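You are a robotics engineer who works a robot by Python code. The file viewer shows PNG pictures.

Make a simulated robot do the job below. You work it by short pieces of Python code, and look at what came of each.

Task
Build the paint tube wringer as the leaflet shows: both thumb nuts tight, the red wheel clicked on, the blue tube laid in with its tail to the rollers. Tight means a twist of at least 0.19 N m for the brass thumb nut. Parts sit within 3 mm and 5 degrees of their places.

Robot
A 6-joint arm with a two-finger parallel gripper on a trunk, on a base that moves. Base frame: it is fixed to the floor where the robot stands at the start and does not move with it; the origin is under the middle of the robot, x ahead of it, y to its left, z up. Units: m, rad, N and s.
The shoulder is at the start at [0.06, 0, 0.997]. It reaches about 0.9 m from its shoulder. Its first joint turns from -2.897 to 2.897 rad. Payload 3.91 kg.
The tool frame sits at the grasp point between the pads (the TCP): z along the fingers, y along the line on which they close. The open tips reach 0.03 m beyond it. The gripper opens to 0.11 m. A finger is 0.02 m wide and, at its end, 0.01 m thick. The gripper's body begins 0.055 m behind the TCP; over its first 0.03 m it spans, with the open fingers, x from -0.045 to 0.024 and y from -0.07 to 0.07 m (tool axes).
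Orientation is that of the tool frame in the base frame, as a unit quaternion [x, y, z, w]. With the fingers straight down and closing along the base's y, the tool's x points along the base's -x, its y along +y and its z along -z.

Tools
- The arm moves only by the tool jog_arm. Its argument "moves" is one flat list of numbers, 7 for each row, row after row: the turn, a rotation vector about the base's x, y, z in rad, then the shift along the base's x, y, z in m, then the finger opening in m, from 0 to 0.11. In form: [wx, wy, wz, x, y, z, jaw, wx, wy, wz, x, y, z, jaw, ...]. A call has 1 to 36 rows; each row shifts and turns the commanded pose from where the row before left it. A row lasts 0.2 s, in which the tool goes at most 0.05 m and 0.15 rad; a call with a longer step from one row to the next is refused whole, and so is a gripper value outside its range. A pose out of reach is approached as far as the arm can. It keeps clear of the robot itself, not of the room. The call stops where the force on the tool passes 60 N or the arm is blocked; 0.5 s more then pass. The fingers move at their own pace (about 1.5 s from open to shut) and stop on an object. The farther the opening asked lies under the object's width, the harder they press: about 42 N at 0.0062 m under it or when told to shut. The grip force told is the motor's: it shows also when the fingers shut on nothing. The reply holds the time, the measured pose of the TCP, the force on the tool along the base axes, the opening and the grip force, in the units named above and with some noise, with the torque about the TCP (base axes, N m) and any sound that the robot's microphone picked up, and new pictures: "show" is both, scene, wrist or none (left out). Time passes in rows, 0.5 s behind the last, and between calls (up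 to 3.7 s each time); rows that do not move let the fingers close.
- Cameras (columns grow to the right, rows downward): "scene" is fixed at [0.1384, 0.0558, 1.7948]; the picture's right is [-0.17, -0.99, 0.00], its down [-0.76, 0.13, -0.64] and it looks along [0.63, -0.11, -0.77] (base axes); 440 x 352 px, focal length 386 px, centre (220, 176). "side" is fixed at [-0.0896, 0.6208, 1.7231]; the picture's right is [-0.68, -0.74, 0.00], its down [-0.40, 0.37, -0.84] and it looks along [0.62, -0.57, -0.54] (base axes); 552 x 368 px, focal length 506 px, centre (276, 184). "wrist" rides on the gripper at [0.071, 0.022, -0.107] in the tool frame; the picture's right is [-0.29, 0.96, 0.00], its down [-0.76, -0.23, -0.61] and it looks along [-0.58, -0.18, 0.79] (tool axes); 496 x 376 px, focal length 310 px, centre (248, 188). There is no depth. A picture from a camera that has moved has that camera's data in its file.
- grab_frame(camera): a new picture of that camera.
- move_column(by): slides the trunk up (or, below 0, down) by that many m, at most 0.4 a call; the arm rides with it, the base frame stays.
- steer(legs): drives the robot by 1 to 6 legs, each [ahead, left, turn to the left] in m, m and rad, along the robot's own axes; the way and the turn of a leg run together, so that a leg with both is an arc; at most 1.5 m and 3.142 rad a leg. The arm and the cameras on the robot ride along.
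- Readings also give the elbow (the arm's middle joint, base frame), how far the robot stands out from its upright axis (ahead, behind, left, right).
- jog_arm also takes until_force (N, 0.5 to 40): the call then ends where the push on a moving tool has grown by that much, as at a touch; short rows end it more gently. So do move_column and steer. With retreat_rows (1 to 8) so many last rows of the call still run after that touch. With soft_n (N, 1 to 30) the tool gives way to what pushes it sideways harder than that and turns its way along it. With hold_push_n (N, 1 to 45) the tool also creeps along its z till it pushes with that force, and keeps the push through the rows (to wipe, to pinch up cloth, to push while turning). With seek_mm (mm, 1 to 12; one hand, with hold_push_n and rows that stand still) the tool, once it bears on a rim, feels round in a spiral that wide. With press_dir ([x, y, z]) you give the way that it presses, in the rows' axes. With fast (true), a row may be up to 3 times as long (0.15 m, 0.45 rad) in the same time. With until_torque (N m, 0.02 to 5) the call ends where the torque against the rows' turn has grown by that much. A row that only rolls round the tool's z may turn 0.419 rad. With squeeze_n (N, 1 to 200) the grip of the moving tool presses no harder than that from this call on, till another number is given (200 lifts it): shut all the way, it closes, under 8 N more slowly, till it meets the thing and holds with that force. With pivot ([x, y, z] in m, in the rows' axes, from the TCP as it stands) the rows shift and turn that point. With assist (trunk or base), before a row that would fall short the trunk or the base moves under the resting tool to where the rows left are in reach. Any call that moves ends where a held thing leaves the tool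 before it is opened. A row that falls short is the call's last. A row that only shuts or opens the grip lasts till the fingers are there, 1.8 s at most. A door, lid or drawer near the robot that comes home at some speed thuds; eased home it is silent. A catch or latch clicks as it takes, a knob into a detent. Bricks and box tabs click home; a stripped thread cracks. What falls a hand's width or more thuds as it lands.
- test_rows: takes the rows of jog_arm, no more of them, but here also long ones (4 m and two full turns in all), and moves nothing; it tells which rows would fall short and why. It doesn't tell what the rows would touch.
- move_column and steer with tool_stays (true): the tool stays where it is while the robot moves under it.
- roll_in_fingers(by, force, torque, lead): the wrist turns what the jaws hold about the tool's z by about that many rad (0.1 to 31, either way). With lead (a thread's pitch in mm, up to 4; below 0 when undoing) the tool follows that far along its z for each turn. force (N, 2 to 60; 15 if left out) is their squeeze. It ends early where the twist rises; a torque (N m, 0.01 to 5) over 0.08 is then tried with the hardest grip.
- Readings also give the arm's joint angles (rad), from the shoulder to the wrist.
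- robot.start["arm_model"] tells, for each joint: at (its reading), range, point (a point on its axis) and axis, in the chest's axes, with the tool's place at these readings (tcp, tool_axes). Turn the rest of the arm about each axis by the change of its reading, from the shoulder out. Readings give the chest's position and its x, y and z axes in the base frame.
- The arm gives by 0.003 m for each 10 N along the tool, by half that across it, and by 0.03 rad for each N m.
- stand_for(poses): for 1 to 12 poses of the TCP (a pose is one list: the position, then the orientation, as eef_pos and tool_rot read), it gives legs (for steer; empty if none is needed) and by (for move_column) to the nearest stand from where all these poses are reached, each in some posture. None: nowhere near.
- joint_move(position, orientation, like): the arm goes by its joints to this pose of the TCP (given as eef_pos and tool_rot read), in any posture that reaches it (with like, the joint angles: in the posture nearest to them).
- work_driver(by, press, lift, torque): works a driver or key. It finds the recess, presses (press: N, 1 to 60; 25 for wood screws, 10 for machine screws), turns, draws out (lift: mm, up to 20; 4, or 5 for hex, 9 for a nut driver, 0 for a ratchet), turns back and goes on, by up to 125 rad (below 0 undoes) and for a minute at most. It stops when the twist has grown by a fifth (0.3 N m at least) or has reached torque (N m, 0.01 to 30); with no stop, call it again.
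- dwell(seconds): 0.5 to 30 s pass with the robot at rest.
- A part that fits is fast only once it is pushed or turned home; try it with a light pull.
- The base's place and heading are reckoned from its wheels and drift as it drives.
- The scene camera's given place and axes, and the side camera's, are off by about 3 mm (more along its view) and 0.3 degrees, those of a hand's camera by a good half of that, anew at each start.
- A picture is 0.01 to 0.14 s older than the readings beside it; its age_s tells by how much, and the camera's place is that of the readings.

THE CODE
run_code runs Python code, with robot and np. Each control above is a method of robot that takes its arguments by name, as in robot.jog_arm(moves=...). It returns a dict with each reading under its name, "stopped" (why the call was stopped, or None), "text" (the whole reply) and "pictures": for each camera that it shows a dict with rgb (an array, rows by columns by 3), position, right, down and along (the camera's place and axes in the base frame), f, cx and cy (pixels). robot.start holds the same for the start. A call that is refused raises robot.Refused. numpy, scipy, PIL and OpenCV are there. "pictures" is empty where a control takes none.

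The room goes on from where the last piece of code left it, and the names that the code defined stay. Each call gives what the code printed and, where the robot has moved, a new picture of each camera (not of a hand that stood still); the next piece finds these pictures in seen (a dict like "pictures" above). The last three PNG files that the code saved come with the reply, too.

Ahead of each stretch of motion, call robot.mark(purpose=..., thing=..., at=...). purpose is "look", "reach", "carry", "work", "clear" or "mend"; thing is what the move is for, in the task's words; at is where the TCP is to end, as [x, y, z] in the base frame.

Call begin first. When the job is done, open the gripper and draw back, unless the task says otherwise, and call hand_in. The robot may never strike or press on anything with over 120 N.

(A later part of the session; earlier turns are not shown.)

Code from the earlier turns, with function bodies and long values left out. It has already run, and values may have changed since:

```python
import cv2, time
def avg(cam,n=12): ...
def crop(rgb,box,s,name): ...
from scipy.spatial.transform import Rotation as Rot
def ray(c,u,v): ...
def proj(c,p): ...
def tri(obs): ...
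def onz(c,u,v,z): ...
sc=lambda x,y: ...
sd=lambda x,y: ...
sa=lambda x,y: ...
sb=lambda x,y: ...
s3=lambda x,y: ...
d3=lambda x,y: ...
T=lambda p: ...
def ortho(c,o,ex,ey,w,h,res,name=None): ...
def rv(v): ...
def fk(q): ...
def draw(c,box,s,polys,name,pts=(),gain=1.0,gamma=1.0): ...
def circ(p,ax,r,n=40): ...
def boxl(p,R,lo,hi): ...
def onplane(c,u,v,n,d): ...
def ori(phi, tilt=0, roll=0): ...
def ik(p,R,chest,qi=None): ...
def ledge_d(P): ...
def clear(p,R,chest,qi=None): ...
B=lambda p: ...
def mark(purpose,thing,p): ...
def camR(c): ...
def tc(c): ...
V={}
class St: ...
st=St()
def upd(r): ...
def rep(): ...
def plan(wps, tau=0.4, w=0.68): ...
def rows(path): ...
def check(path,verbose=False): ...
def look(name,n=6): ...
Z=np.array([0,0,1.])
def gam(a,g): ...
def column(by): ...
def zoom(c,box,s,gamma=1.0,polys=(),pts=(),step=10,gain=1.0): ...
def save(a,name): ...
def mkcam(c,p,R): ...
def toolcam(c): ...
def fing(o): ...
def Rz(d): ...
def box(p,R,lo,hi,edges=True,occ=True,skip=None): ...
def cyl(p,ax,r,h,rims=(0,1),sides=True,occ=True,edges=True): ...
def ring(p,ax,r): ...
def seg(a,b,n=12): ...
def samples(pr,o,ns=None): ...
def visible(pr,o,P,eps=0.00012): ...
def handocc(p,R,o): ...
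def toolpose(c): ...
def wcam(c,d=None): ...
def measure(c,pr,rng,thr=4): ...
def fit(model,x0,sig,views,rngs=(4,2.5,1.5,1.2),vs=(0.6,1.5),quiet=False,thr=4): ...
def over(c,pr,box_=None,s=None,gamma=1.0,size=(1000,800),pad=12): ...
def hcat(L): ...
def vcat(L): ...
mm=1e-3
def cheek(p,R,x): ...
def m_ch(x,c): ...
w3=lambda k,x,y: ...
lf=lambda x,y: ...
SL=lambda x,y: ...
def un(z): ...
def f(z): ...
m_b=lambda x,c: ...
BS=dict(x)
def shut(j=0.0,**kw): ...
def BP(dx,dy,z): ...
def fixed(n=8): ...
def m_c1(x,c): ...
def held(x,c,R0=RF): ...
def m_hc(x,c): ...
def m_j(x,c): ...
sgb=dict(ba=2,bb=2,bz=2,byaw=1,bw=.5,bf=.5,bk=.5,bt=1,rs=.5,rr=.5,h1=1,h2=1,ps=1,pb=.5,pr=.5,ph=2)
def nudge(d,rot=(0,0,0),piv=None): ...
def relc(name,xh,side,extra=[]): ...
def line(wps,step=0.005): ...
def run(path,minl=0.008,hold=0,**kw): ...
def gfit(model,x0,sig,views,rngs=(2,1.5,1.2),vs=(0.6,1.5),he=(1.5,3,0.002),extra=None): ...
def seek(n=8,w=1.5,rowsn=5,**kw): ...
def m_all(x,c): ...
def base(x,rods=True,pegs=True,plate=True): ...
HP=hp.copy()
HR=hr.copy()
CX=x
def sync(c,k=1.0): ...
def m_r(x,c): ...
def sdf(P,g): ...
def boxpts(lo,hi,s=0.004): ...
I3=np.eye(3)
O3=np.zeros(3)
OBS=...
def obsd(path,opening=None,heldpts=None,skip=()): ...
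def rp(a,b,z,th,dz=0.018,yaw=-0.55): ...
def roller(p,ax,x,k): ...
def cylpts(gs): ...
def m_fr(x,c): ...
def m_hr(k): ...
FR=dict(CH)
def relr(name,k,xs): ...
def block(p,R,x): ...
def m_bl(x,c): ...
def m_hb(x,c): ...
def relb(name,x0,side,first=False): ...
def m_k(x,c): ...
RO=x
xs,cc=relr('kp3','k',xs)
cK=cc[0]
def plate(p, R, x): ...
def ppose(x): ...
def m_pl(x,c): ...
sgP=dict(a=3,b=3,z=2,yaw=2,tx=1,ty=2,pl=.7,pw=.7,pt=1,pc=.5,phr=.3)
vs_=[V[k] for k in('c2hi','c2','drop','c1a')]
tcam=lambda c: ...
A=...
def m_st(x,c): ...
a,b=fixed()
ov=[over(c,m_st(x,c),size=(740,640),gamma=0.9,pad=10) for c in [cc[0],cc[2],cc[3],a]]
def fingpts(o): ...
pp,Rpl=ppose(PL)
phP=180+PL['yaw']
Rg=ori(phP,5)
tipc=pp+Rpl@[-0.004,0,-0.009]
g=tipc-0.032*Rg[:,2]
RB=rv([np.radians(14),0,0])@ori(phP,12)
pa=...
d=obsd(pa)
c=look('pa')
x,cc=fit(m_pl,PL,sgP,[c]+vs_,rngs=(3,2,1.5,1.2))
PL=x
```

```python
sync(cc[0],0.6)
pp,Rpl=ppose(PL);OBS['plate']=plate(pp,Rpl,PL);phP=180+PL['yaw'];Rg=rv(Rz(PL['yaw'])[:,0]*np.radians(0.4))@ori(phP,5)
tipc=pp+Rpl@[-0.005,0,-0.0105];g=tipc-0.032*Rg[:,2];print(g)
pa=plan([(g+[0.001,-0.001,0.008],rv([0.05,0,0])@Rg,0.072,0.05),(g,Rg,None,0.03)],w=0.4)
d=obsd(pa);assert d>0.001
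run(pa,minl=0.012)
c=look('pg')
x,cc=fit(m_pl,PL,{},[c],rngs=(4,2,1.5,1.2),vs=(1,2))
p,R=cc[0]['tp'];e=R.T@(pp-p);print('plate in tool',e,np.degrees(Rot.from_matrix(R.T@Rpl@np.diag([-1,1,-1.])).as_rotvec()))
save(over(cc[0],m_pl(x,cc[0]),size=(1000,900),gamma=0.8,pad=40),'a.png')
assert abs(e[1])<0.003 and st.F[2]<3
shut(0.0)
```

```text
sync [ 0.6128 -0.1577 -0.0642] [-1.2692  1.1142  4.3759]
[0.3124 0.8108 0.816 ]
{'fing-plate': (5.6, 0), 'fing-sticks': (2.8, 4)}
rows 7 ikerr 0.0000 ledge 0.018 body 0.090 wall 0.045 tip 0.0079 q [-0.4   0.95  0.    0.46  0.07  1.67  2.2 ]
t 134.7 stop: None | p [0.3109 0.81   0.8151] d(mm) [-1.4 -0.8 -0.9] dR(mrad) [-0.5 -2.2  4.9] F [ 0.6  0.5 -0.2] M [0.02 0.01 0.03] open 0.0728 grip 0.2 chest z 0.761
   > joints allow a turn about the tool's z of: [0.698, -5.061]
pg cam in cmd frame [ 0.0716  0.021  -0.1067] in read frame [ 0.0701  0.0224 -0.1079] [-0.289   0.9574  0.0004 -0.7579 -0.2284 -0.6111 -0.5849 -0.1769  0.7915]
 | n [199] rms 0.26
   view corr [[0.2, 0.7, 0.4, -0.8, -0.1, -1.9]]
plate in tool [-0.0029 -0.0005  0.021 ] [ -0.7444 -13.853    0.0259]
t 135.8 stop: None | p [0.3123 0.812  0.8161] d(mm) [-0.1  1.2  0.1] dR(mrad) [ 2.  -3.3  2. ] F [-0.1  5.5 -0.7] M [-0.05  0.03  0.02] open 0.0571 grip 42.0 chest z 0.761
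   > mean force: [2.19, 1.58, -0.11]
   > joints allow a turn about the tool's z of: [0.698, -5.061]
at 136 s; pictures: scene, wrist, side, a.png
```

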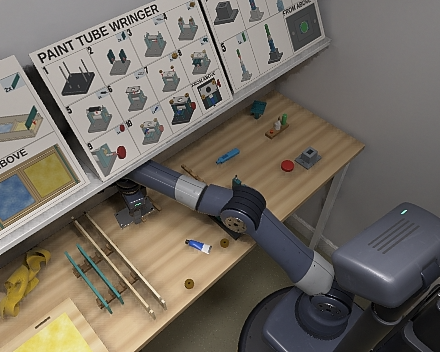

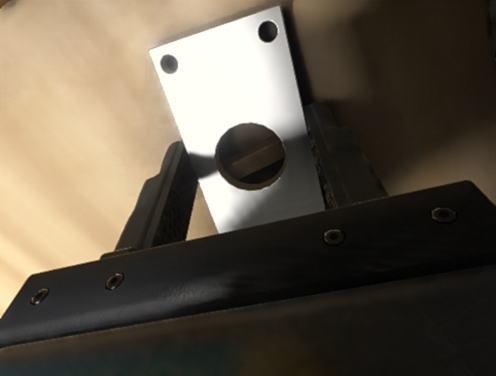

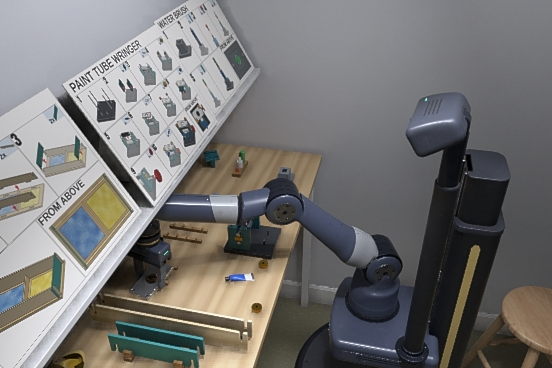

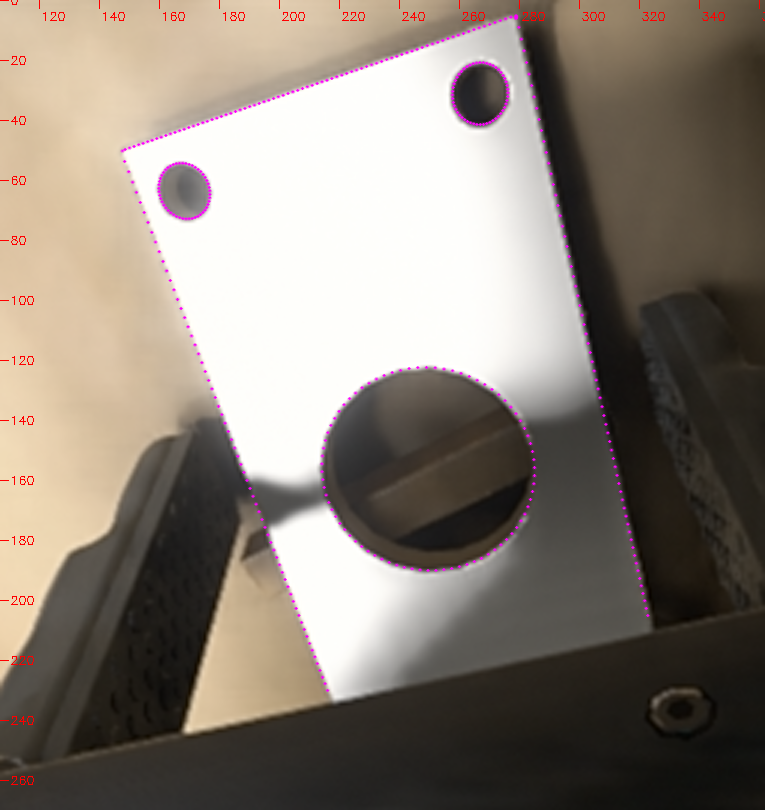

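```python
sync(cc[0],0.5)
RP0=np.diag([-1,1,-1.])
hR=rv([0,np.radians(-13.85),0])@RP0;hpos=np.array([-0.0029,0,0.021])
hp_=boxpts([-.058,-.029,-.008],[.058,.029,0])@hR.T+hpos
Rt_=Rz(BS['byaw'])@hR.T;t=BP(0,0,BS['bz']*mm+0.0935+0.008+0.003)-Rt_@hpos;print(t)
pa=plan([(st.cp+[0.0005,0.001,0.007],None,None,0.025),(st.cp+[0.004,-0.012,0.016],rv([0.12,0,0])@ori(phP,12),None,0.06),([0.335,0.735,0.845],rv([0.3,0,0])@ori(172,13.8),None,0.12),([0.385,0.66,0.915],rv([0.2,0,0])@ori(177,13.8),None,0.15),(t+[-0.08,0.005,0.016],Rt_,None,0.15),(t+[-0.008,0,0.011],Rt_,None,0.13),(t,Rt_,None,0.04)],w=0.5)
OBS.pop('plate')
d=obsd(pa[2:],0.057,hp_);assert d>0.0025
mark('carry','top plate',t-[0,0,0.0245])
run(pa,minl=0.009,hold=2)
c=look('pp')
def m_hp(x,c): return plate(*held(x,c,RP0),x)
xp=dict(FR,hx=-2.9,hy=0,hz=21,rx=0,ry=-13.85,rz=0,**{k:PL[k] for k in('pl','pw','pt','pc','phr')});xp.update(pt=8,rs=100,hs=44)
xp,cc=fit(m_hp,xp,dict(hx=2,hy=1,hz=2,rx=1,ry=2,rz=.5),[c],rngs=(5,3,1.5,1.2))
save(over(cc[0],m_hp(xp,cc[0])+m_fr(xp,cc[0]),(60,0,400,250),4,gamma=0.8),'a.png')
```

```text
sync [-0.465   0.4917  0.4683] [-2.0048 -2.1298  1.4217]
[0.5399 0.6222 0.9188]
{'fing-sticks': (4.6, 0), 'held-base': (3.9, 17), 'held-sticks': (8.9, 0)}
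rows 20 ikerr 0.0000 ledge 0.017 body 0.091 wall 0.045 tip 0.0096 q [0.05 0.22 0.   1.28 0.24 1.66 1.53]
t 140.3 stop: None | p [0.5391 0.6222 0.9195] d(mm) [-0.7  0.   0.7] dR(mrad) [ 0.8  2.3 -0.1] F [ 0.5  0.  -2. ] M [-0.    0.01  0.01] open 0.0571 grip 41.3 chest z 0.7621
   > mean force: [0.02, -0.49, -1.7]
   > joints allow a turn about the tool's z of: [1.396, -4.538]
pp cam in cmd frame [ 0.0706  0.0216 -0.1067] in read frame [ 0.0699  0.0216 -0.106 ] [-0.2889  0.9573  0.0018 -0.7606 -0.2285 -0.6077 -0.5814 -0.1769  0.7941]
hx=-2.95(0.05) hy=-0.09(0.05) hz=21.04(0.15) rx=0.71(0.45) ry=-13.92(0.29) rz=0.13(0.07) | n [179] rms 0.23
   view corr [[-0.0, -0.0, -0.0, -0.0, 0.0, -0.0]]
at 140 s; pictures: scene, wrist, side, a.png
```

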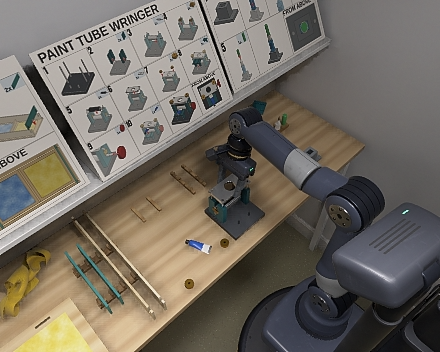

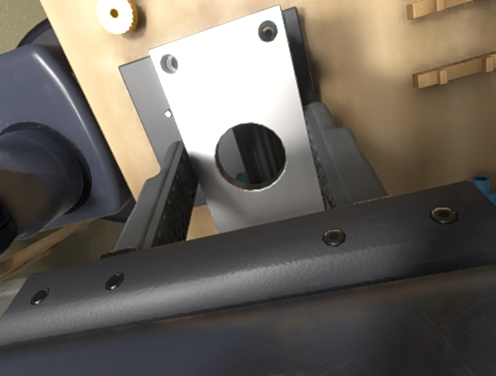

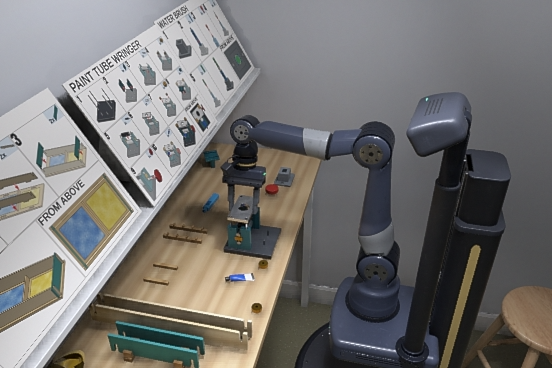

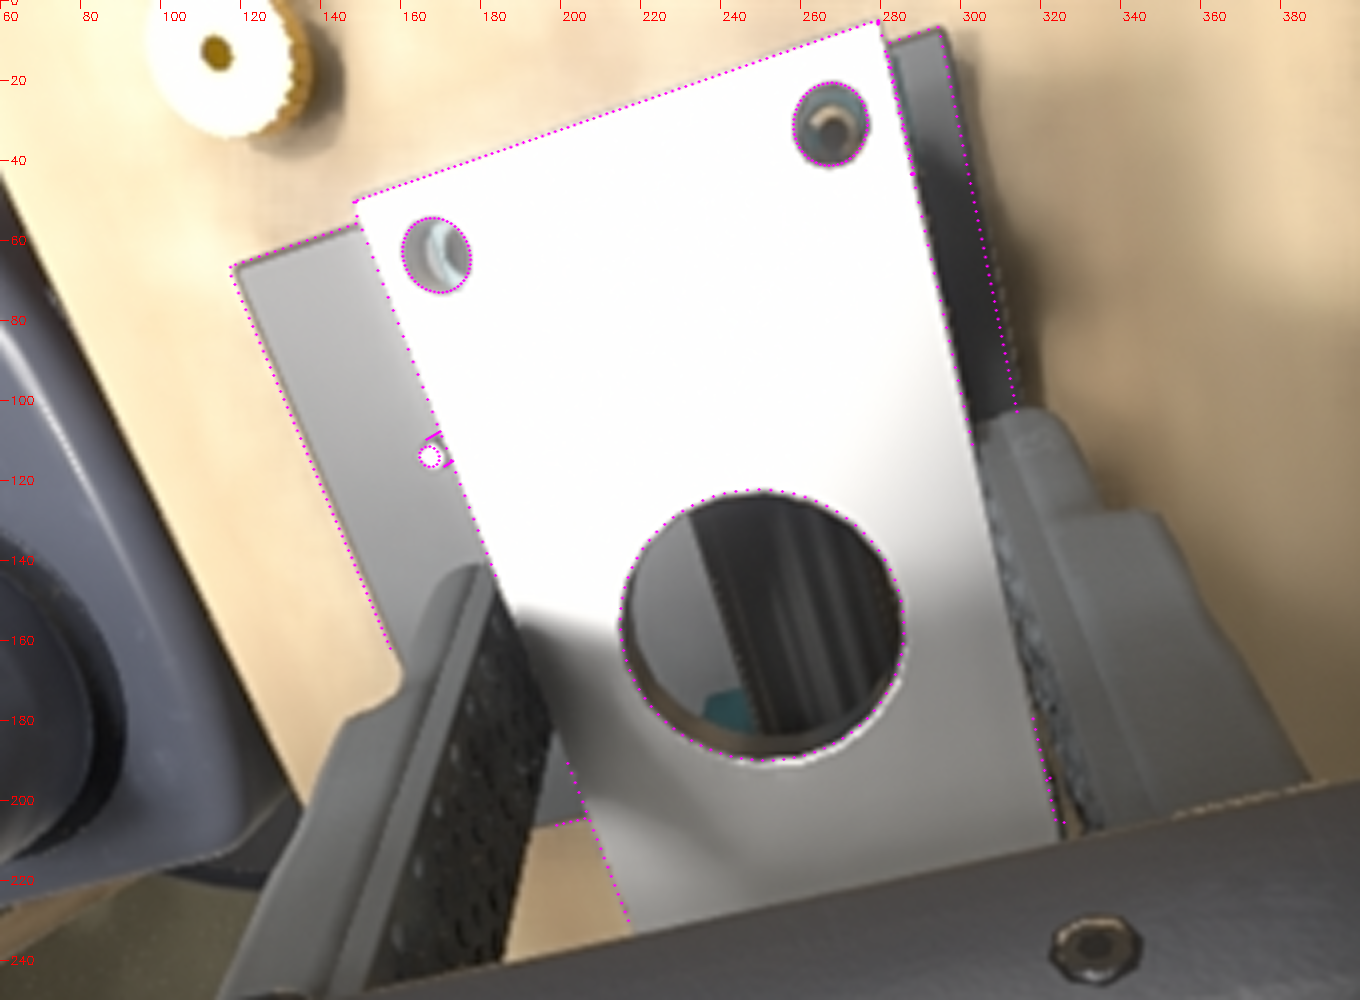

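```python
def m_pp(x,c): return m_hp(x,c)+m_fr(x,c)
def relp(name,xp):
    c=look(name)
    x,cc=fit(m_pp,xp,dict(hx=.3,hy=.2,hz=.3,rx=.3,ry=.5,rz=.1),[c],rngs=(3,2,1.5,1.2));c=cc[0]
    ph,Rh=held(x,c,RP0);print('plate top - centre',(ph-BP(0,0,x['bz']*mm))*1e3,'rot',np.degrees(Rot.from_matrix(Rh@Rz(x['byaw']).T).as_rotvec()))
    pl=[circ(BP(-.05,.022,x['bz']*mm+.086),Z,.0018),circ(BP(-.05,.022,x['bz']*mm+.08),Z,.003),circ(BP(-.05,-.022,x['bz']*mm+.093),Z,.0023),circ(BP(-.05,-.022,x['bz']*mm+.092),Z,.003)]+[circ(ph+Rh@[-.05,s*.022,z],Z,.00375) for s in(-1,1) for z in(0,-.008)]
    save(vcat([hcat([zoom(c,b,20,0.8,P_,step=5) for b in((154,49,184,79),(253,16,283,46))]) for P_ in(pl,[])]),'a.png');return x,c
xp,c=relp('pp',xp)
```

```text
pp cam in cmd frame [ 0.0706  0.0216 -0.1067] in read frame [ 0.0699  0.0216 -0.106 ] [-0.2889  0.9573  0.0018 -0.7606 -0.2285 -0.6077 -0.5814 -0.1769  0.7941]
hx=-2.99(0.05) hy=-0.12(0.04) hz=21.08(0.12) rx=0.99(0.26) ry=-13.85(0.24) rz=0.15(0.05) | n [253] rms 0.23
   view corr [[0.2, 0.2, 0.5, -2.0, 0.1, -0.4]]
plate top - centre [  0.1538   0.4983 105.5077] rot [0.877  0.1277 0.0527]
at 140 s; pictures: a.png
```

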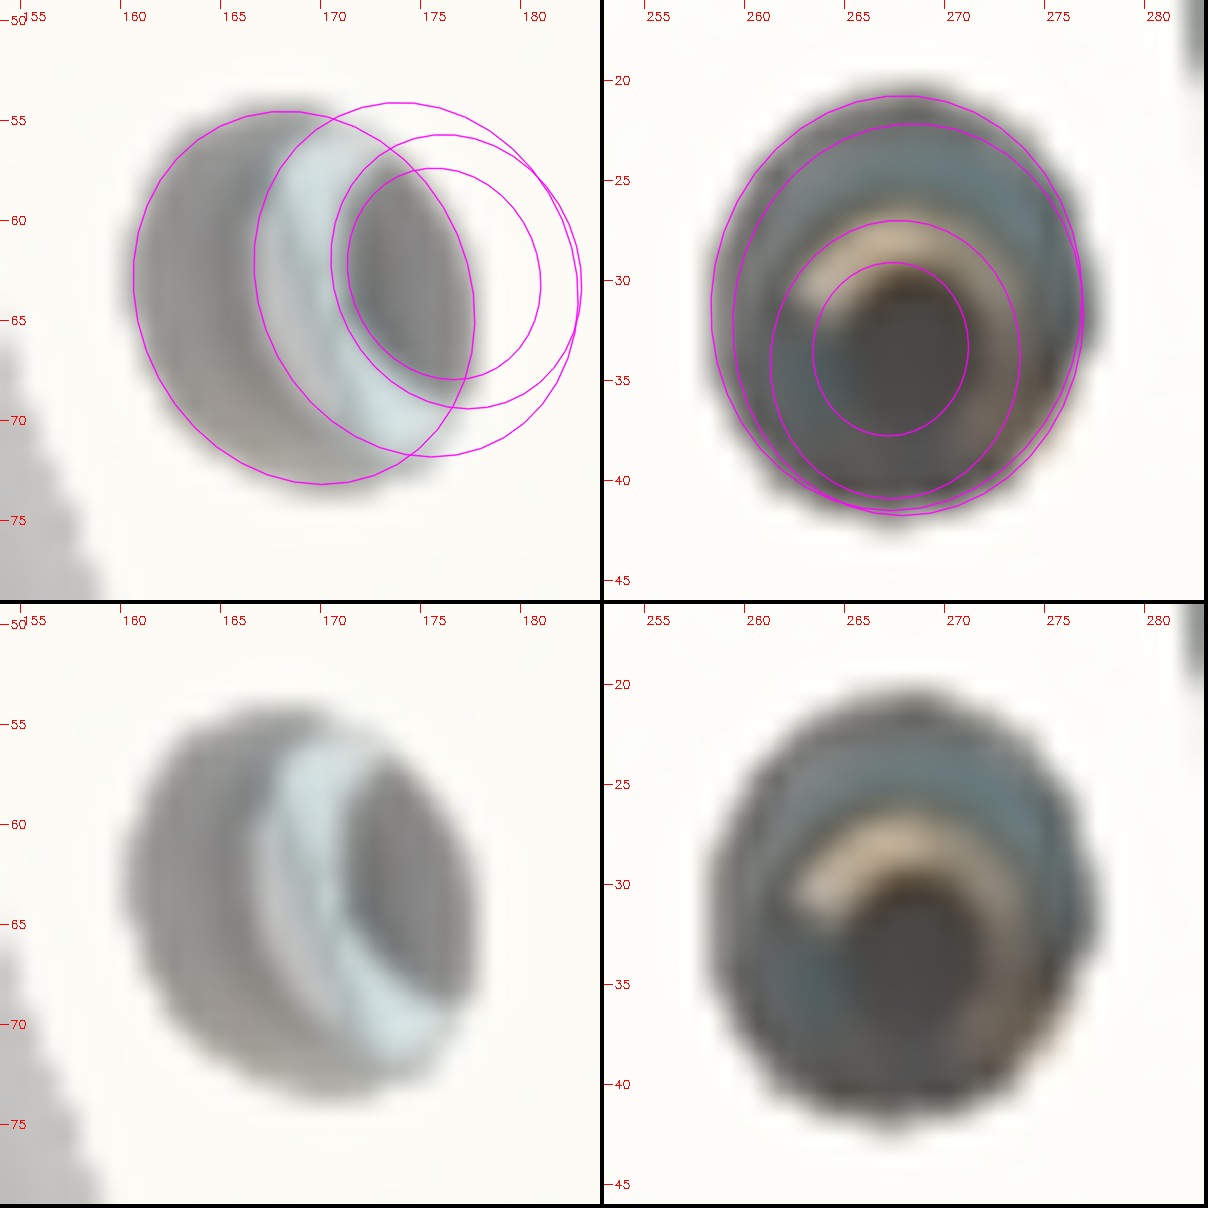

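```python
p,R=nudge([-0.15,-0.15,-2],[-0.7,-0.1,-0.05],[-3,0,25])
run(line([(p,R),(p-[0,0,0.002],R),(p-[0,0,0.027],R)]),until_force=5)
xp,c=relp('pp2',xp)
```

```text
rows 8 ikerr 0.0000 ledge 0.039 body 0.155 wall 0.234 tip 0.0811 q [0.05 0.23 0.   1.35 0.24 1.58 1.51]
t 142.6 stop: stopped in row 8: the force on the tool changed by as much as was asked; the commanded pose now lies on the row's line, as far along as the tool got | p [0.5391 0.6225 0.8949] d(mm) [-0.6  0.1 -0. ] dR(mrad) [ 5.  -2.4 -0.1] F [-0.1 -0.3 -1.1] M [-0.01 -0.01 -0.02] open 0.0571 grip 42.2 chest z 0.762
   > joints allow a turn about the tool's z of: [1.396, -4.538]
   > stopped in row 8: the force on the tool changed by as much as was asked; the commanded pose now lies on the row's line, as far along as the tool got
pp2 cam in cmd frame [ 0.0715  0.0205 -0.1059] in read frame [ 0.0707  0.0209 -0.1061] [-0.2894  0.9572 -0.0067 -0.7579 -0.2334 -0.6093 -0.5847 -0.1712  0.793 ]
hx=-2.98(0.04) hy=-0.11(0.04) hz=21.08(0.12) rx=1.24(0.25) ry=-13.78(0.24) rz=0.15(0.05) | n [303] rms 0.23
   view corr [[0.3, -1.1, -0.7, 0.4, -1.0, 1.6]]
plate top - centre [-0.0444 -0.7888 79.8187] rot [ 0.885  -0.2312  0.0325]
at 143 s; pictures: scene, wrist, side, a.png
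```

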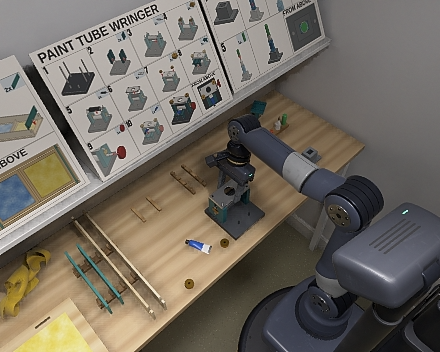

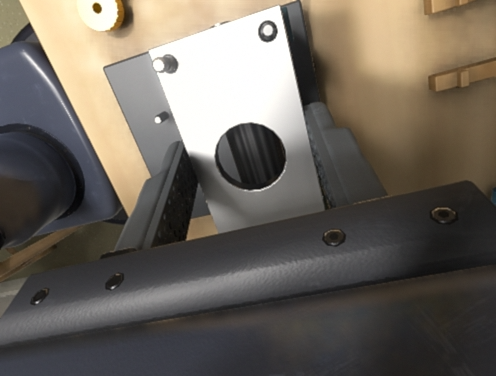

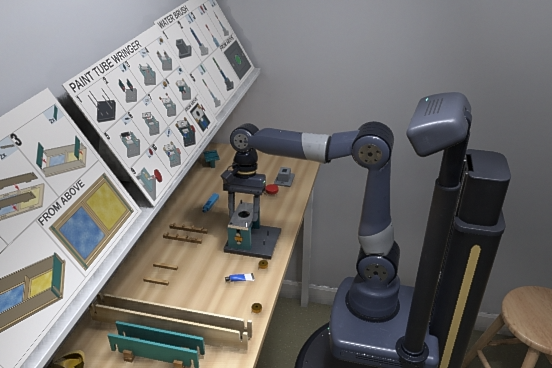

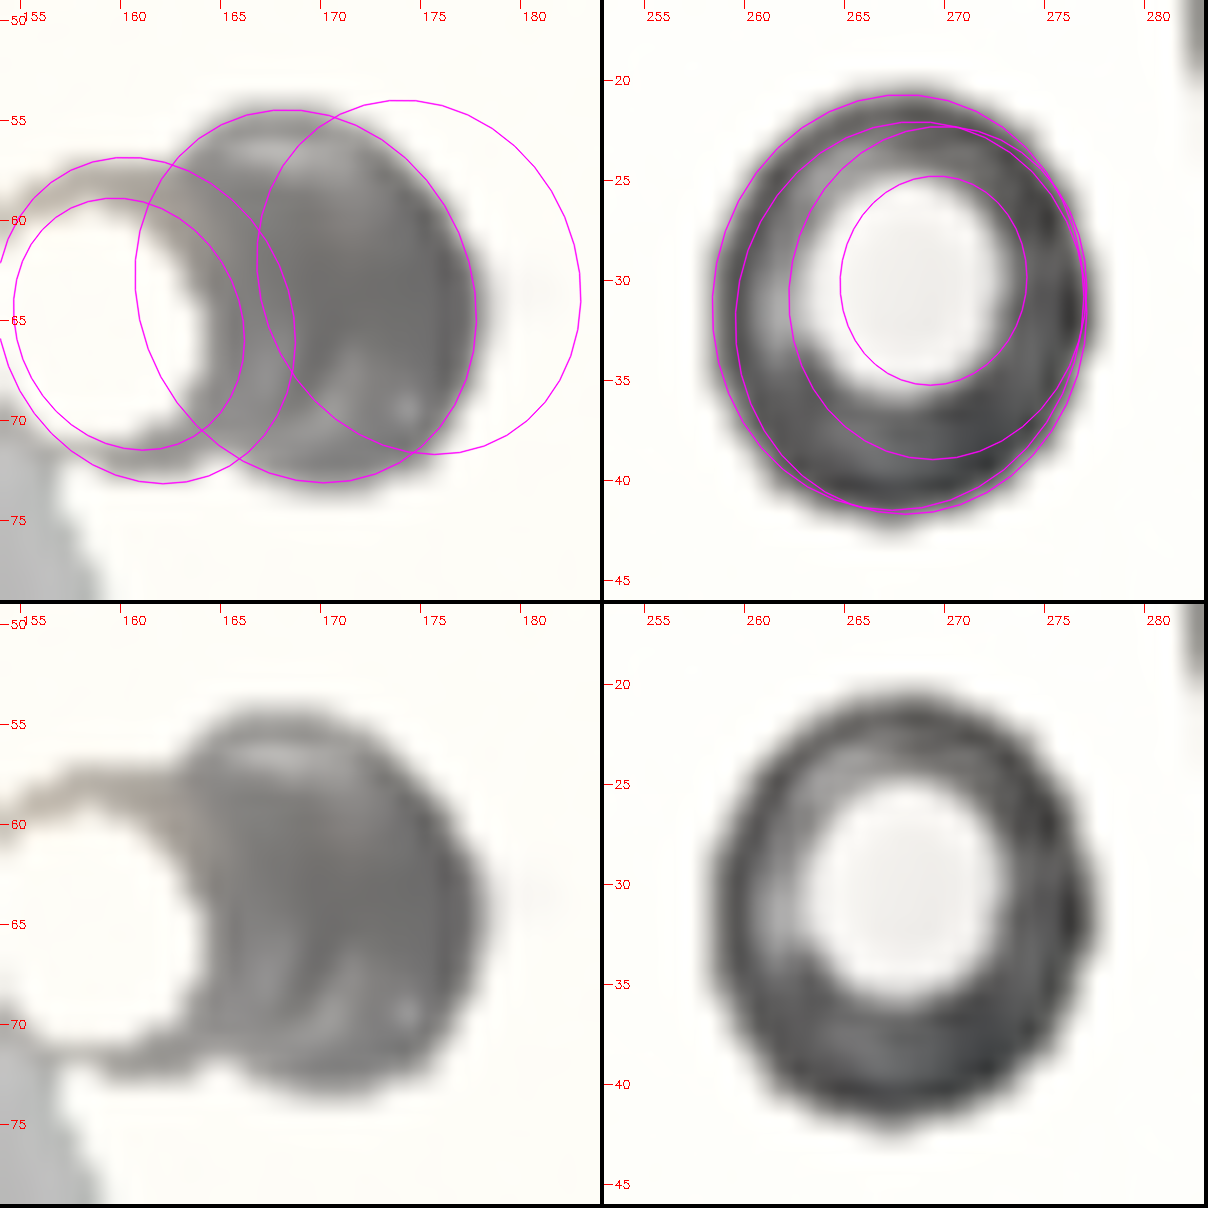

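```python
cP=c
OBS['plate']=plate(BP(0,-0.0003,BS['bz']*mm+0.080),Rz(BS['byaw']),xp)
def nut(p,ax,x):
    ax=np.array(ax,float);return [cyl(p-ax*x['nh']*mm,ax,x['nr']*mm,x['nh']*mm),ring(p,ax,x['nhr']*mm)]
def m_n(x,c): return sum([nut(np.array([x['a%d'%i],x['b%d'%i],x['z']])*mm,Z,x) for i in c['nuts']],[])
for k in('c1p','c1p2','pp','pp2','drop'): V[k]['nuts']=[1]
for k in('c2','c2g2','c2l'): V[k]['nuts']=[2]
V['c2hi']['nuts']=[1,2]
NT=dict(a1=439.8,b1=542,a2=282,b2=519,z=791,nh=13,nr=13,nhr=2.7)
vs_=[V[k] for k in('c1p2','c1p','pp','drop','c2g2','c2l','c2','c2hi')]
x,cc=fit(m_n,NT,dict(a1=2,b1=2,a2=2,b2=2,z=2,nh=1.5,nr=.5,nhr=.4),vs_,rngs=(4,3,2,1.5,1.2));NT=x
ov=[over(c,m_n(x,c),size=(480,480),gamma=1.2,pad=8) for c in cc[:6]];save(vcat([hcat(ov[:3]),hcat(ov[3:])]),'a.png')
```

```text
a1=439.54(0.33) b1=542.54(0.34) a2=281.47(0.32) b2=519.49(0.31) z=792.31(0.61) nh=9.44(0.18) nr=13.10(0.05) nhr=3.03(0.04) | n [88, 65, 58, 50, 92, 88, 76, 86] rms 0.24
   view corr [[0.4, -0.6, -0.1, -0.0, -0.2, 0.4], [-0.2, -0.1, -0.0, 0.1, 0.2, -0.1], [0.1, -0.2, -0.2, -0.0, -0.2, 0.2], [-0.2, 0.6, -0.1, 0.7, 0.2, 0.3], [0.4, -0.1, -0.0, -0.2, -0.2, 0.1], [-0.0, 0.2, 0.0, -0.0, 0.1, -0.0], [-0.2, 0.4, 0.2, 0.4, -0.0, 0.1], [-0.2, -0.3, 0.1, -0.7, 0.3, 0.2]]
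at 143 s; pictures: a.png
```

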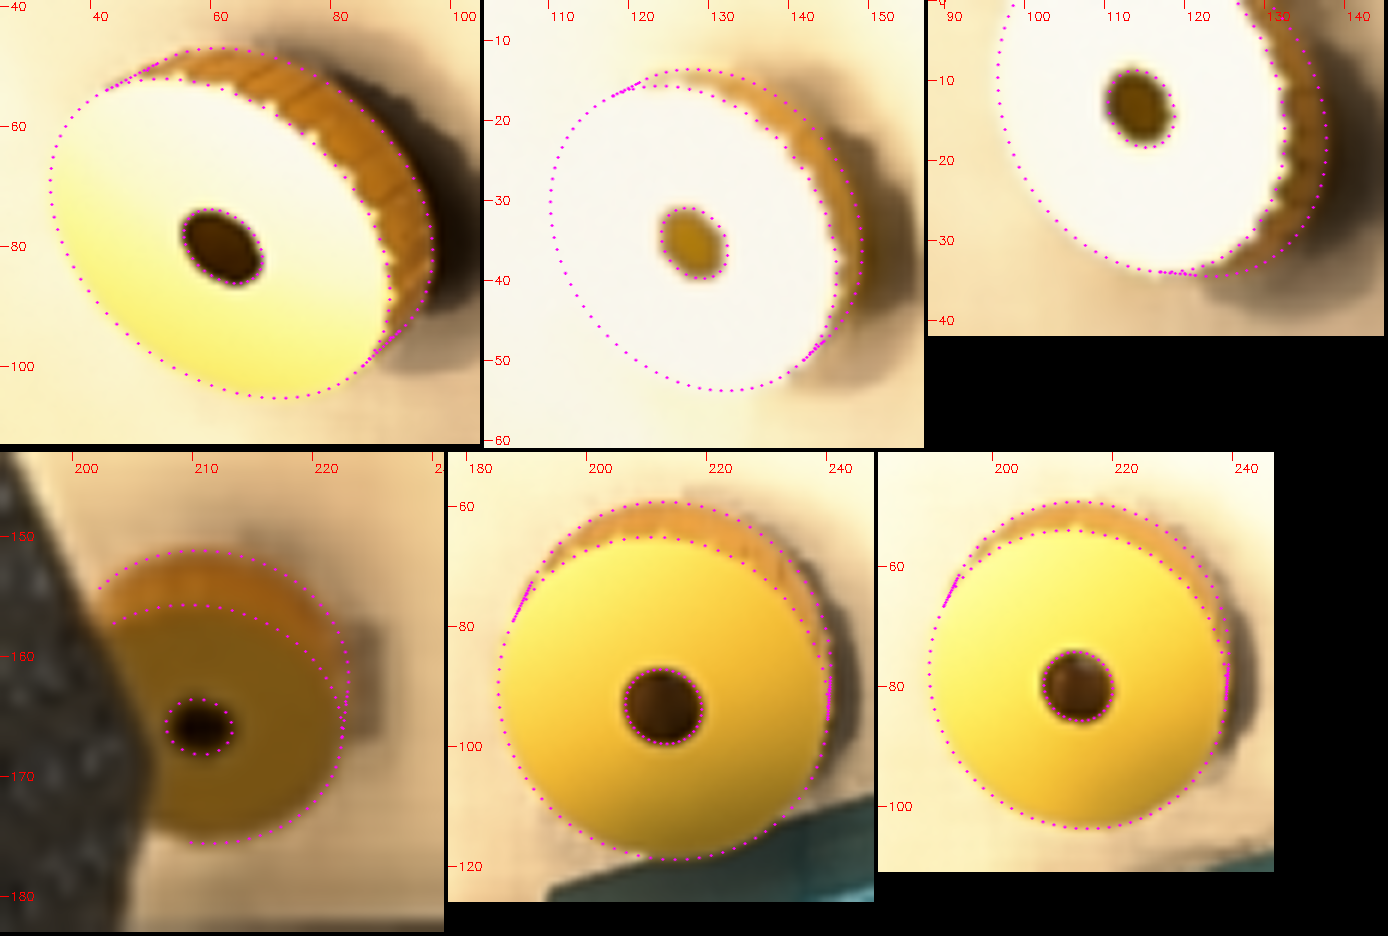

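```python
for k in V: V[k]['name']=k
ne=lambda L:[dict(g,edges=False) for g in L if g['occ']]
def base(x,rods=True,pegs=True,plate=True):
    p=np.array([x['ba'],x['bb'],x['bz']])*mm;R=Rz(x['byaw'])
    L=[box(p,R,np.array([-x['bw']/2,-x['bf'],-x['bt']])*mm,np.array([x['bw']/2,x['bk'],0])*mm,edges=plate)]
    for sx in(-1,1):
        for sy in(-1,1):
            q=p+R@[sx*x['rs']/2*mm,sy*x['hs']/2*mm,0];h=x['h1'] if sx==sy else x['h2']
            L.append(cyl(q,Z,x['rr']*mm,(h-(1 if sx==sy else 5))*mm,rims=(0,),edges=rods))
            if rods: L.append(ring(q+h*mm*Z,Z,(x.get('tr1',2.25) if sx==sy else x.get('tr2',1.85))*mm))
        q=p+R@[sx*x['ps']/2*mm,-x['pb']*mm,0]
        L.append(cyl(q,Z,x['pr']*mm,(x['ph']-2.5)*mm,rims=(0,),edges=pegs))
        if pegs: L.append(ring(q+x['ph']*mm*Z,Z,x['pr2']*mm))
    return L
def m_g(x,c):
    n=c['name'];p,R=c['tp'];L=base(x);o=np.array([x['ba'],x['bb'],x['bz']])*mm;Rb=Rz(x['byaw'])
    if n[:3] in('c2p','c1p'): L+=[box(p,R,[-.008,-.033,-.025],[.011,.033,.057 if n[1]=='2' else .05],False)]
    if n[:3]=='c1p': L+=ne(OBS['cheeks'][len(OBS['cheeks'])//2:])
    if n[:2] in('sp','kp','b1','b2'):
        for s,k in((-1,'L'),(1,'R')):
            kk=k+n if k+n+'x' in x else k
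            L+=cheek(o+Rb@[s*x['rs']/2*mm+x[kk+'x']*mm,x[kk+'y']*mm,0],Rz(x['byaw']+x[k+'r']),x)
    if n[:2] in('sp','kp'): L+=ne(roller(p+R@[0,0,.0175],-R[:,0],dict(RO,sr=15,jr=6,cr=9,sL=80),'s'))
    if n[:2] in('b1','b2'): L+=[box(p,R,[-.012,-.012,.017],[.014,.012,.041],False)]
    if n[:2] in('b1','b2','kp'): L+=ne(OBS['steel'])+[box(o+Rb@[s*.05,0,.03],Rb,[-.012,-.012,0],[.012,.012,.02],False) for s in(-1,1)]
    return L
names=['c2p','c2p2','c2p3','c2p5','c2p6','c1p','sp','sp2','sp3','kp','kp2','kp3','b1p','b1p2','b1r','b2p','b2p2','b2p3','w1','c2hi','drop']
x0=dict(FR,h1=93.5,h2=86,tr1=2.25,tr2=1.85,rr=2.95)
sg=dict(sgb,pr2=.1,rr=.1,pr=.1,tr1=.2,tr2=.2,Lx=.4,Ly=.4,Lr=.3,Rx=.4,Ry=.4,Rr=.3,h=.3,t=.2,w=.1,hr=.1,sw=.1)
for n in names:
    if n[:2] in('sp','kp','b2'): x0['L'+n+'x']=0;x0['L'+n+'y']=-.6;sg['L'+n+'x']=sg['L'+n+'y']=.4
x0['hs']=44.05
t0=time.time()
x,cc,hp,hr=gfit(m_g,x0,sg,[V[k] for k in names],rngs=(3,1.5,1.2),he=(1.5,2.5,0.001));print(time.time()-t0,hp,HP)
```

```text
w=63.80(0.05) t=13.67(0.02) h=71.96(0.12) sw=11.56(0.04) hr=3.86(0.02) ba=538.05(0.21) bb=621.66(0.21) bz=793.19(1.21) byaw=-0.58(0.08) bw=129.08(0.12) bf=94.42(0.10) bk=44.03(0.08) bt=13.52(0.32) rs=100.20(0.10) rr=2.93(0.02) h1=94.02(0.16) h2=85.15(0.18) ps=44.11(0.08) pb=64.22(0.07) pr=2.91(0.03) ph=16.18(0.15) pr2=1.88(0.04) Lx=0.21(0.10) Ly=-0.41(0.08) Lr=0.18(0.04) Rx=0.05(0.06) Ry=0.27(0.06) Rr=-0.92(0.07) tr1=2.09(0.03) tr2=1.81(0.03) Lspx=0.54(0.07) Lspy=-0.00(0.08) Lsp2x=0.56(0.06) Lsp2y=-0.03(0.08) Lsp3x=0.11(0.05) Lsp3y=-0.31(0.05) Lkpx=0.25(0.07) Lkpy=-0.61(0.08) Lkp2x=0.27(0.06) Lkp2y=-0.65(0.08) Lkp3x=-0.15(0.05) Lkp3y=-0.48(0.06) Lb2px=0.03(0.09) Lb2py=-0.29(0.13) Lb2p2x=0.11(0.09) Lb2p2y=-0.63(0.12) Lb2p3x=0.04(0.07) Lb2p3y=-0.73(0.11)
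he [-0.1551 -0.0656 -0.0757  1.1398 -0.138   0.8766  0.8194] [0.2304 0.2514 1.2027 0.5799 0.5677 1.3966 0.8057] cost 353.6090239978776
[[ 0.4  0.4 -0.   1.  -0.4 -0.1]
 [ 0.2  0.1  0.1  0.5 -0.1 -0.2]
 [-0.5  0.3 -0.3  0.9  0.3 -0.1]
 [-0.2 -0.6  0.7 -0.4  0.2  0.2]
 [-0.5  0.4 -0.   0.6  0.2 -0.3]
 [-0.7 -0.2 -0.1  0.2  0.1 -0.3]
 [-0.   0.3 -0.2 -0.  -0.5  0.2]
 [ 0.5 -0.4 -0.1  0.3 -1.3  0.8]
 [ 0.3  0.2 -0.3 -1.2 -1.7  0.6]
 [ 0.3 -0.3  0.  -0.  -0.5 -0.1]
 [-0.1 -0.1 -0.6 -0.  -0.4 -0.7]
 [ 0.3 -0.   0.1 -1.7 -0.2  0.3]
 [ 0.4 -0.1 -0.2 -0.2 -0.4  1.5]
 [ 0.2 -0.1  0.2 -0.7  1.1 -1.3]
 [ 0.2  0.3  0.4 -0.3  0.8 -0.8]
 [-0.2 -0.   0.3 -0.8 -1.1  0.3]
 [-0.9 -0.4  0.5 -0.9 -0.5 -0.1]
 [ 0.1  0.4 -0.2  0.1 -0.7 -0.1]
 [ 0.2 -0.1  0.  -0.5 -0.   0.2]
 [-0.1 -0.1 -0.2 -0.3  0.8 -0.1]
 [ 0.1  0.1 -0.1  0.3  0.1 -0.2]]
69.14190864562988 [ 0.0728  0.0221 -0.1054] [ 0.073   0.0222 -0.1053]
at 143 s; pictures: none, as the robot has not moved
```

```python
HP=hp.copy();HR=hr.copy();FR.update({k:x[k] for k in FR});FR.update(tr1=x['tr1'],tr2=x['tr2'],Lx=-0.1,Ly=-0.5);BS.update({k:x[k] for k in BS})
OBS['base']=base(BS)
sync(cP,0.6)
mark('clear','top plate',st.cp+[0,0,0.04])
shut(0.07)
g=np.array([NT['a1']+0.2,NT['b1']-0.3,814.2])*mm;Rg=ori(-45)
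pa=plan([(st.cp+[0,0,0.042],ori(-175,10),None,0.1),([0.47,0.565,0.935],ori(-120,3),0.045,0.12),([0.44,0.542,0.89],ori(-70),0.038,0.12),(g+[0,0,0.022],Rg,None,0.1)])
d=obsd(pa);assert d>0.003
mark('reach','brass thumb nut',g)
run(pa)
c=look('n1a');c['nuts']=[1]
x,cc=fit(m_n,NT,dict(a1=2,b1=2,z=1,nh=.5),[c]+vs_[:4],rngs=(3,2,1.5,1.2));NT=x
save(over(cc[0],m_n(x,cc[0]),size=(800,800),pad=25),'a.png')
```

```text
sync [-0.0182 -0.6939 -0.7114] [ 5.8834 -3.3433  1.4539]
t 143.1 stop: None | p [0.5387 0.6228 0.8947] d(mm) [-0.9  0.9  0.2] dR(mrad) [ 1.4 -0.4 -0.9] F [-0.   0.1  0.7] M [-0.01  0.01 -0.01] open 0.0702 grip 0.0 chest z 0.7621
   > mean force: [0.24, 0.0, -0.38]
   > joints allow a turn about the tool's z of: [1.396, -4.538]
{'body-base': (14.8, 20), 'fing-base': (12.3, 20), 'fing-plate': (5.8, 0)}
rows 21 ikerr 0.0000 ledge 0.044 body 0.114 wall 0.234 tip 0.0292 q [-0.39  0.09  0.    1.65  0.    1.4  -0.41]
t 147.7 stop: None | p [0.4399 0.5428 0.8362] d(mm) [0.2 0.6 0. ] dR(mrad) [-4.  -0.4 -2.1] F [ 0.2 -0.8 -0.6] M [-0.01  0.03  0.  ] open 0.039 grip 0.0 chest z 0.7621
   > joints allow a turn about the tool's z of: [3.316, -2.618]
n1a cam in cmd frame [ 0.0712  0.021  -0.1069] in read frame [ 0.0719  0.0217 -0.1066] [-0.2922  0.9564 -0.0007 -0.7606 -0.2328 -0.6061 -0.5799 -0.1766  0.7953]
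a1=439.69(0.29) b1=542.19(0.31) z=792.56(0.42) nh=9.68(0.18) | n [89, 87, 65, 58, 47] rms 0.22
   view corr [[-0.1, 0.2, 0.3, 0.2, -0.1, -0.0], [0.5, -0.7, -0.1, -0.1, -0.2, 0.4], [-0.2, -0.1, -0.0, 0.1, 0.1, -0.1], [0.1, -0.2, -0.1, -0.0, -0.3, 0.1], [-0.3, 0.7, -0.2, 0.9, 0.4, 0.4]]
at 148 s; pictures: scene, wrist, side, a.png
```

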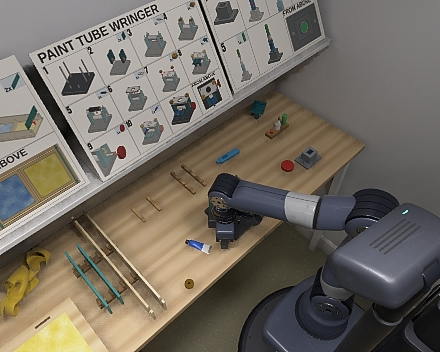

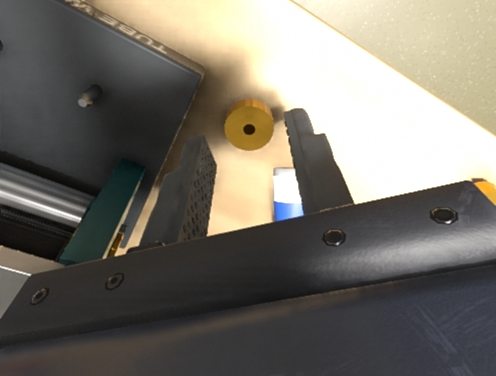

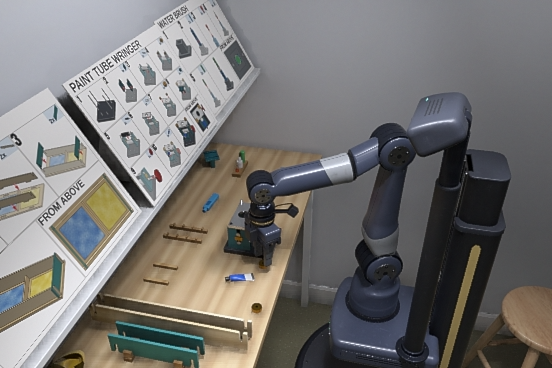

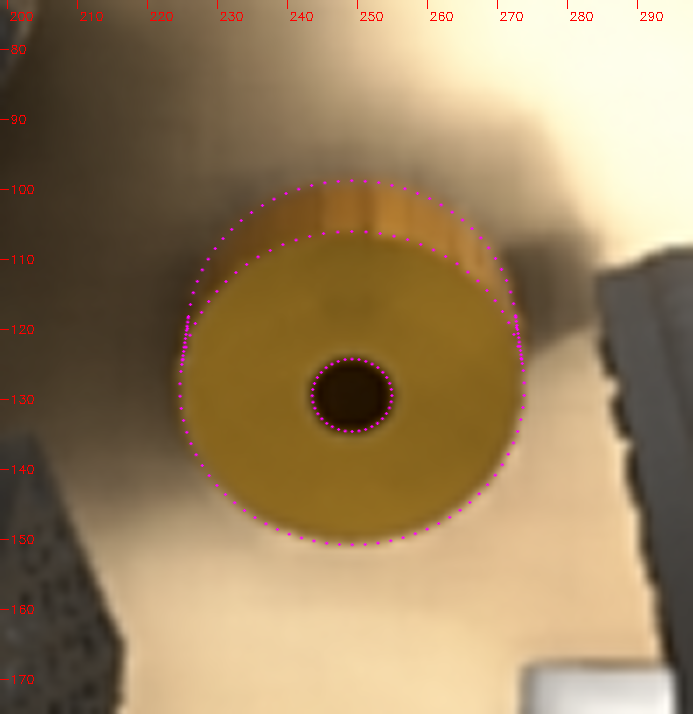

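```python
sync(cc[0],0.9)
g=np.array([NT['a1'],NT['b1'],814.2])*mm
run(plan([(g,Rg,None,0.05)]))
def m_hn(x,c):
    p,R=held(x,c);return nut(p,R[:,2],x)
c=look('n1g')
xn,cc=fit(m_hn,dict(FR,hx=0,hy=0,hz=21.7,rx=0,ry=0,rz=0,nh=NT['nh'],nr=NT['nr'],nhr=NT['nhr']),dict(hx=1,hy=1,hz=.4),[c],rngs=(3,1.5,1.2))
save(over(cc[0],m_hn(xn,cc[0]),size=(700,700),pad=25),'a.png')
```

```text
sync [-0.0334  0.1778  0.6078] [-3.415  -0.9378 -1.9682]
rows 5 ikerr 0.0000 ledge 0.132 body 0.092 wall 0.319 tip 0.0072 q [-0.39  0.11  0.    1.7   0.    1.33 -0.41]
t 149.0 stop: None | p [0.4395 0.5425 0.8146] d(mm) [-0.2  0.3  0.4] dR(mrad) [-3.8 -2.4 -2.1] F [-0.5 -0.  -0.3] M [ 0.03  0.01 -0.02] open 0.039 grip 0.1 chest z 0.7621
   > joints allow a turn about the tool's z of: [3.316, -2.618]
n1g cam in cmd frame [ 0.0726  0.0214 -0.1073] in read frame [ 0.0735  0.0214 -0.1066] [-0.2917  0.9566  0.0017 -0.7625 -0.2314 -0.6042 -0.5776 -0.1776  0.7968]
hx=0.61(0.16) hy=-0.10(0.07) hz=22.09(0.28) | n [91] rms 0.18
   view corr [[0.0, 0.0, -0.0, -0.0, -0.0, 0.0]]
at 149 s; pictures: scene, wrist, side, a.png
```

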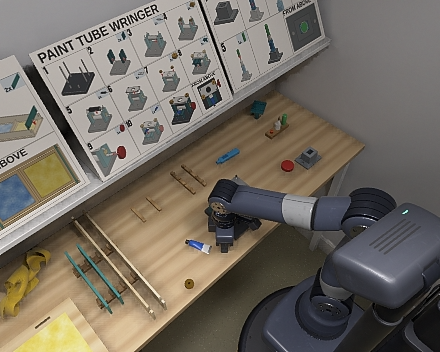

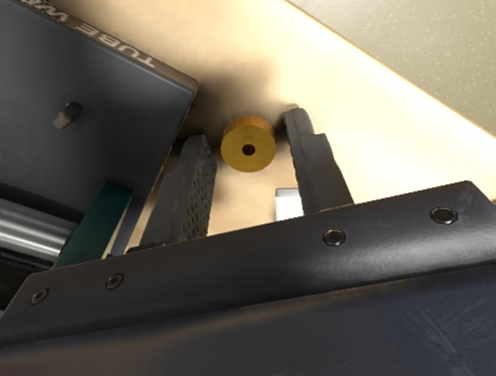

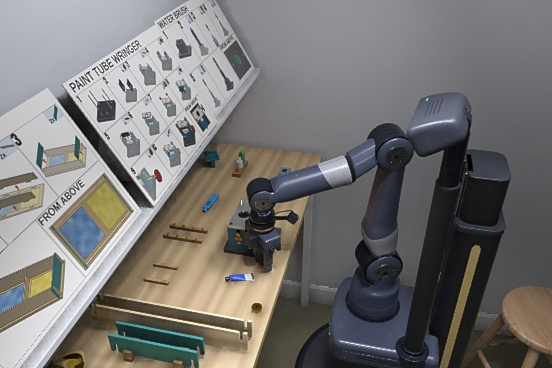

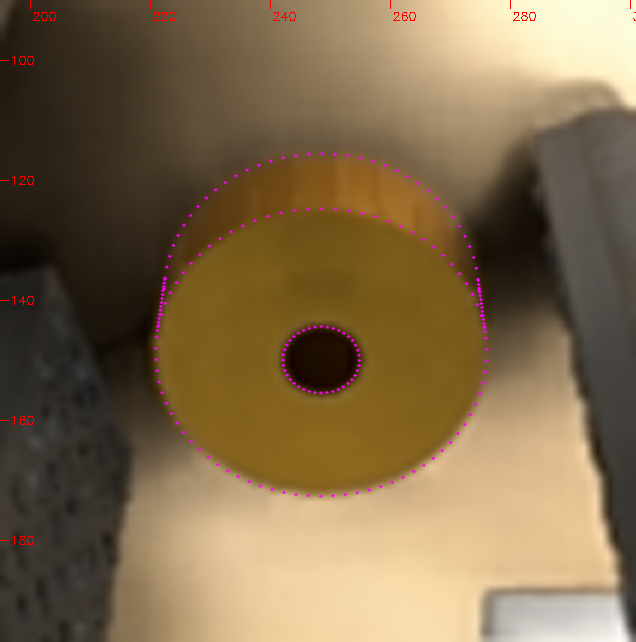

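```python
run([(st.cp+0.0006*st.cR[:,0],st.cR,0.0)],hold=2)
assert 0.023<st.r['opening']<0.028
S1p=BP(-BS['rs']/2*mm,-0.022,0);t=S1p+[0,0,0.928]
hp_=cylpts([cyl([0,0,.022],Z,.0131,.0155)])
pa=plan([(st.cp+[0,0,0.05],ori(-35),None,0.1),(t+[-0.03,-0.035,0.006],ori(20),None,0.12),(t+[0,0,0.007],ori(52),None,0.08),(t,ori(55),None,0.04)])
d=obsd(pa,0.026,hp_);assert d>0.002
mark('carry','brass thumb nut',t-[0,0,0.004])
run(pa,hold=1)
def m_top(x,c):
    return m_fr(x,c)+plate(BP(x['Px']*mm,x['Py']*mm,x['bz']*mm+0.080),Rz(x['byaw']+x['Pr']),x)+ne(OBS['steel']+OBS['black']+OBS.get('nuts',[]))
def m_np(x,c): return m_hn(x,c)+m_top(x,c)
xn.update({k:xp[k] for k in('pl','pw','pt','pc','phr')},Px=0,Py=-0.2,Pr=0,hx=0)
def reln(name,xn,Sp):
    c=look(name)
    x,cc=fit(m_np,xn,dict(hx=.7,hy=.3,hz=.3,Px=.5,Py=.5,Pr=.4,Lx=.3,Ly=.3),[c],rngs=(3,2,1.5,1.2));c=cc[0]
    ph,Rh=held(x,c);e=(ph-Sp-[0,0,x['bz']*mm])*1e3;print('nut top - stud',e,'tool axis',c['tp'][1][:,2],'tcp - stud',(c['tp'][0]-Sp)*1e3)
    save(over(c,m_np(x,c),(60,0,440,250),3,gamma=0.8),'a.png');return x,c,e
xn,c,e=reln('n1p',xn,S1p)
```

```text
rows 1 ikerr 0.0000 ledge 0.140 body 0.092 wall 0.320 tip 0.0072 q [-0.39  0.11  0.    1.7   0.    1.33 -0.41]
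t 150.1 stop: None | p [0.4401 0.5423 0.8135] d(mm) [ 0.   0.5 -0.7] dR(mrad) [ 1.6  4.2 -4.9] F [-1.1  0.6  0.1] M [-0.03  0.03  0.02] open 0.0246 grip 41.7 chest z 0.7621
   > mean force: [-0.34, -0.12, -0.05]
   > joints allow a turn about the tool's z of: [3.316, -2.618]
{'body-base': (14.2, 0), 'body-cheeks': (10.3, 0), 'body-plate': (7.0, 0), 'fing-base': (9.5, 0), 'held-base': (11.0, 16)}
rows 17 ikerr 0.0000 ledge 0.040 body 0.097 wall 0.247 tip 0.0122 q [-0.21  0.18  0.    1.28  0.    1.68 -2.33]
t 153.8 stop: None | p [0.4867 0.6006 0.9286] d(mm) [-1.   0.4  0.6] dR(mrad) [2.8 0.5 1.5] F [-0.7  0.   0.1] M [ 0.04 -0.    0.02] open 0.0246 grip 42.3 chest z 0.7621
   > joints allow a turn about the tool's z of: [5.236, -0.524]
n1p cam in cmd frame [ 0.0726  0.0211 -0.1053] in read frame [ 0.073   0.0221 -0.1046] [-0.2904  0.9569 -0.0015 -0.7593 -0.2312 -0.6083 -0.5825 -0.1754  0.7937]
Lx=0.02(0.25) Ly=-0.80(0.12) hx=-0.42(0.15) hy=-0.29(0.08) hz=22.13(0.25) Px=0.31(0.12) Py=0.01(0.12) Pr=0.21(0.11) | n [336] rms 0.24
   view corr [[-0.8, -0.8, 0.1, -1.3, -0.9, -0.2]]
nut top - stud [ -1.0783  -0.3687 112.6883] tool axis [ 0.0013 -0.0001 -1.    ] tcp - stud [ -0.6286  -0.1882 928.0032]
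at 154 s; pictures: scene, wrist, side, a.png
```

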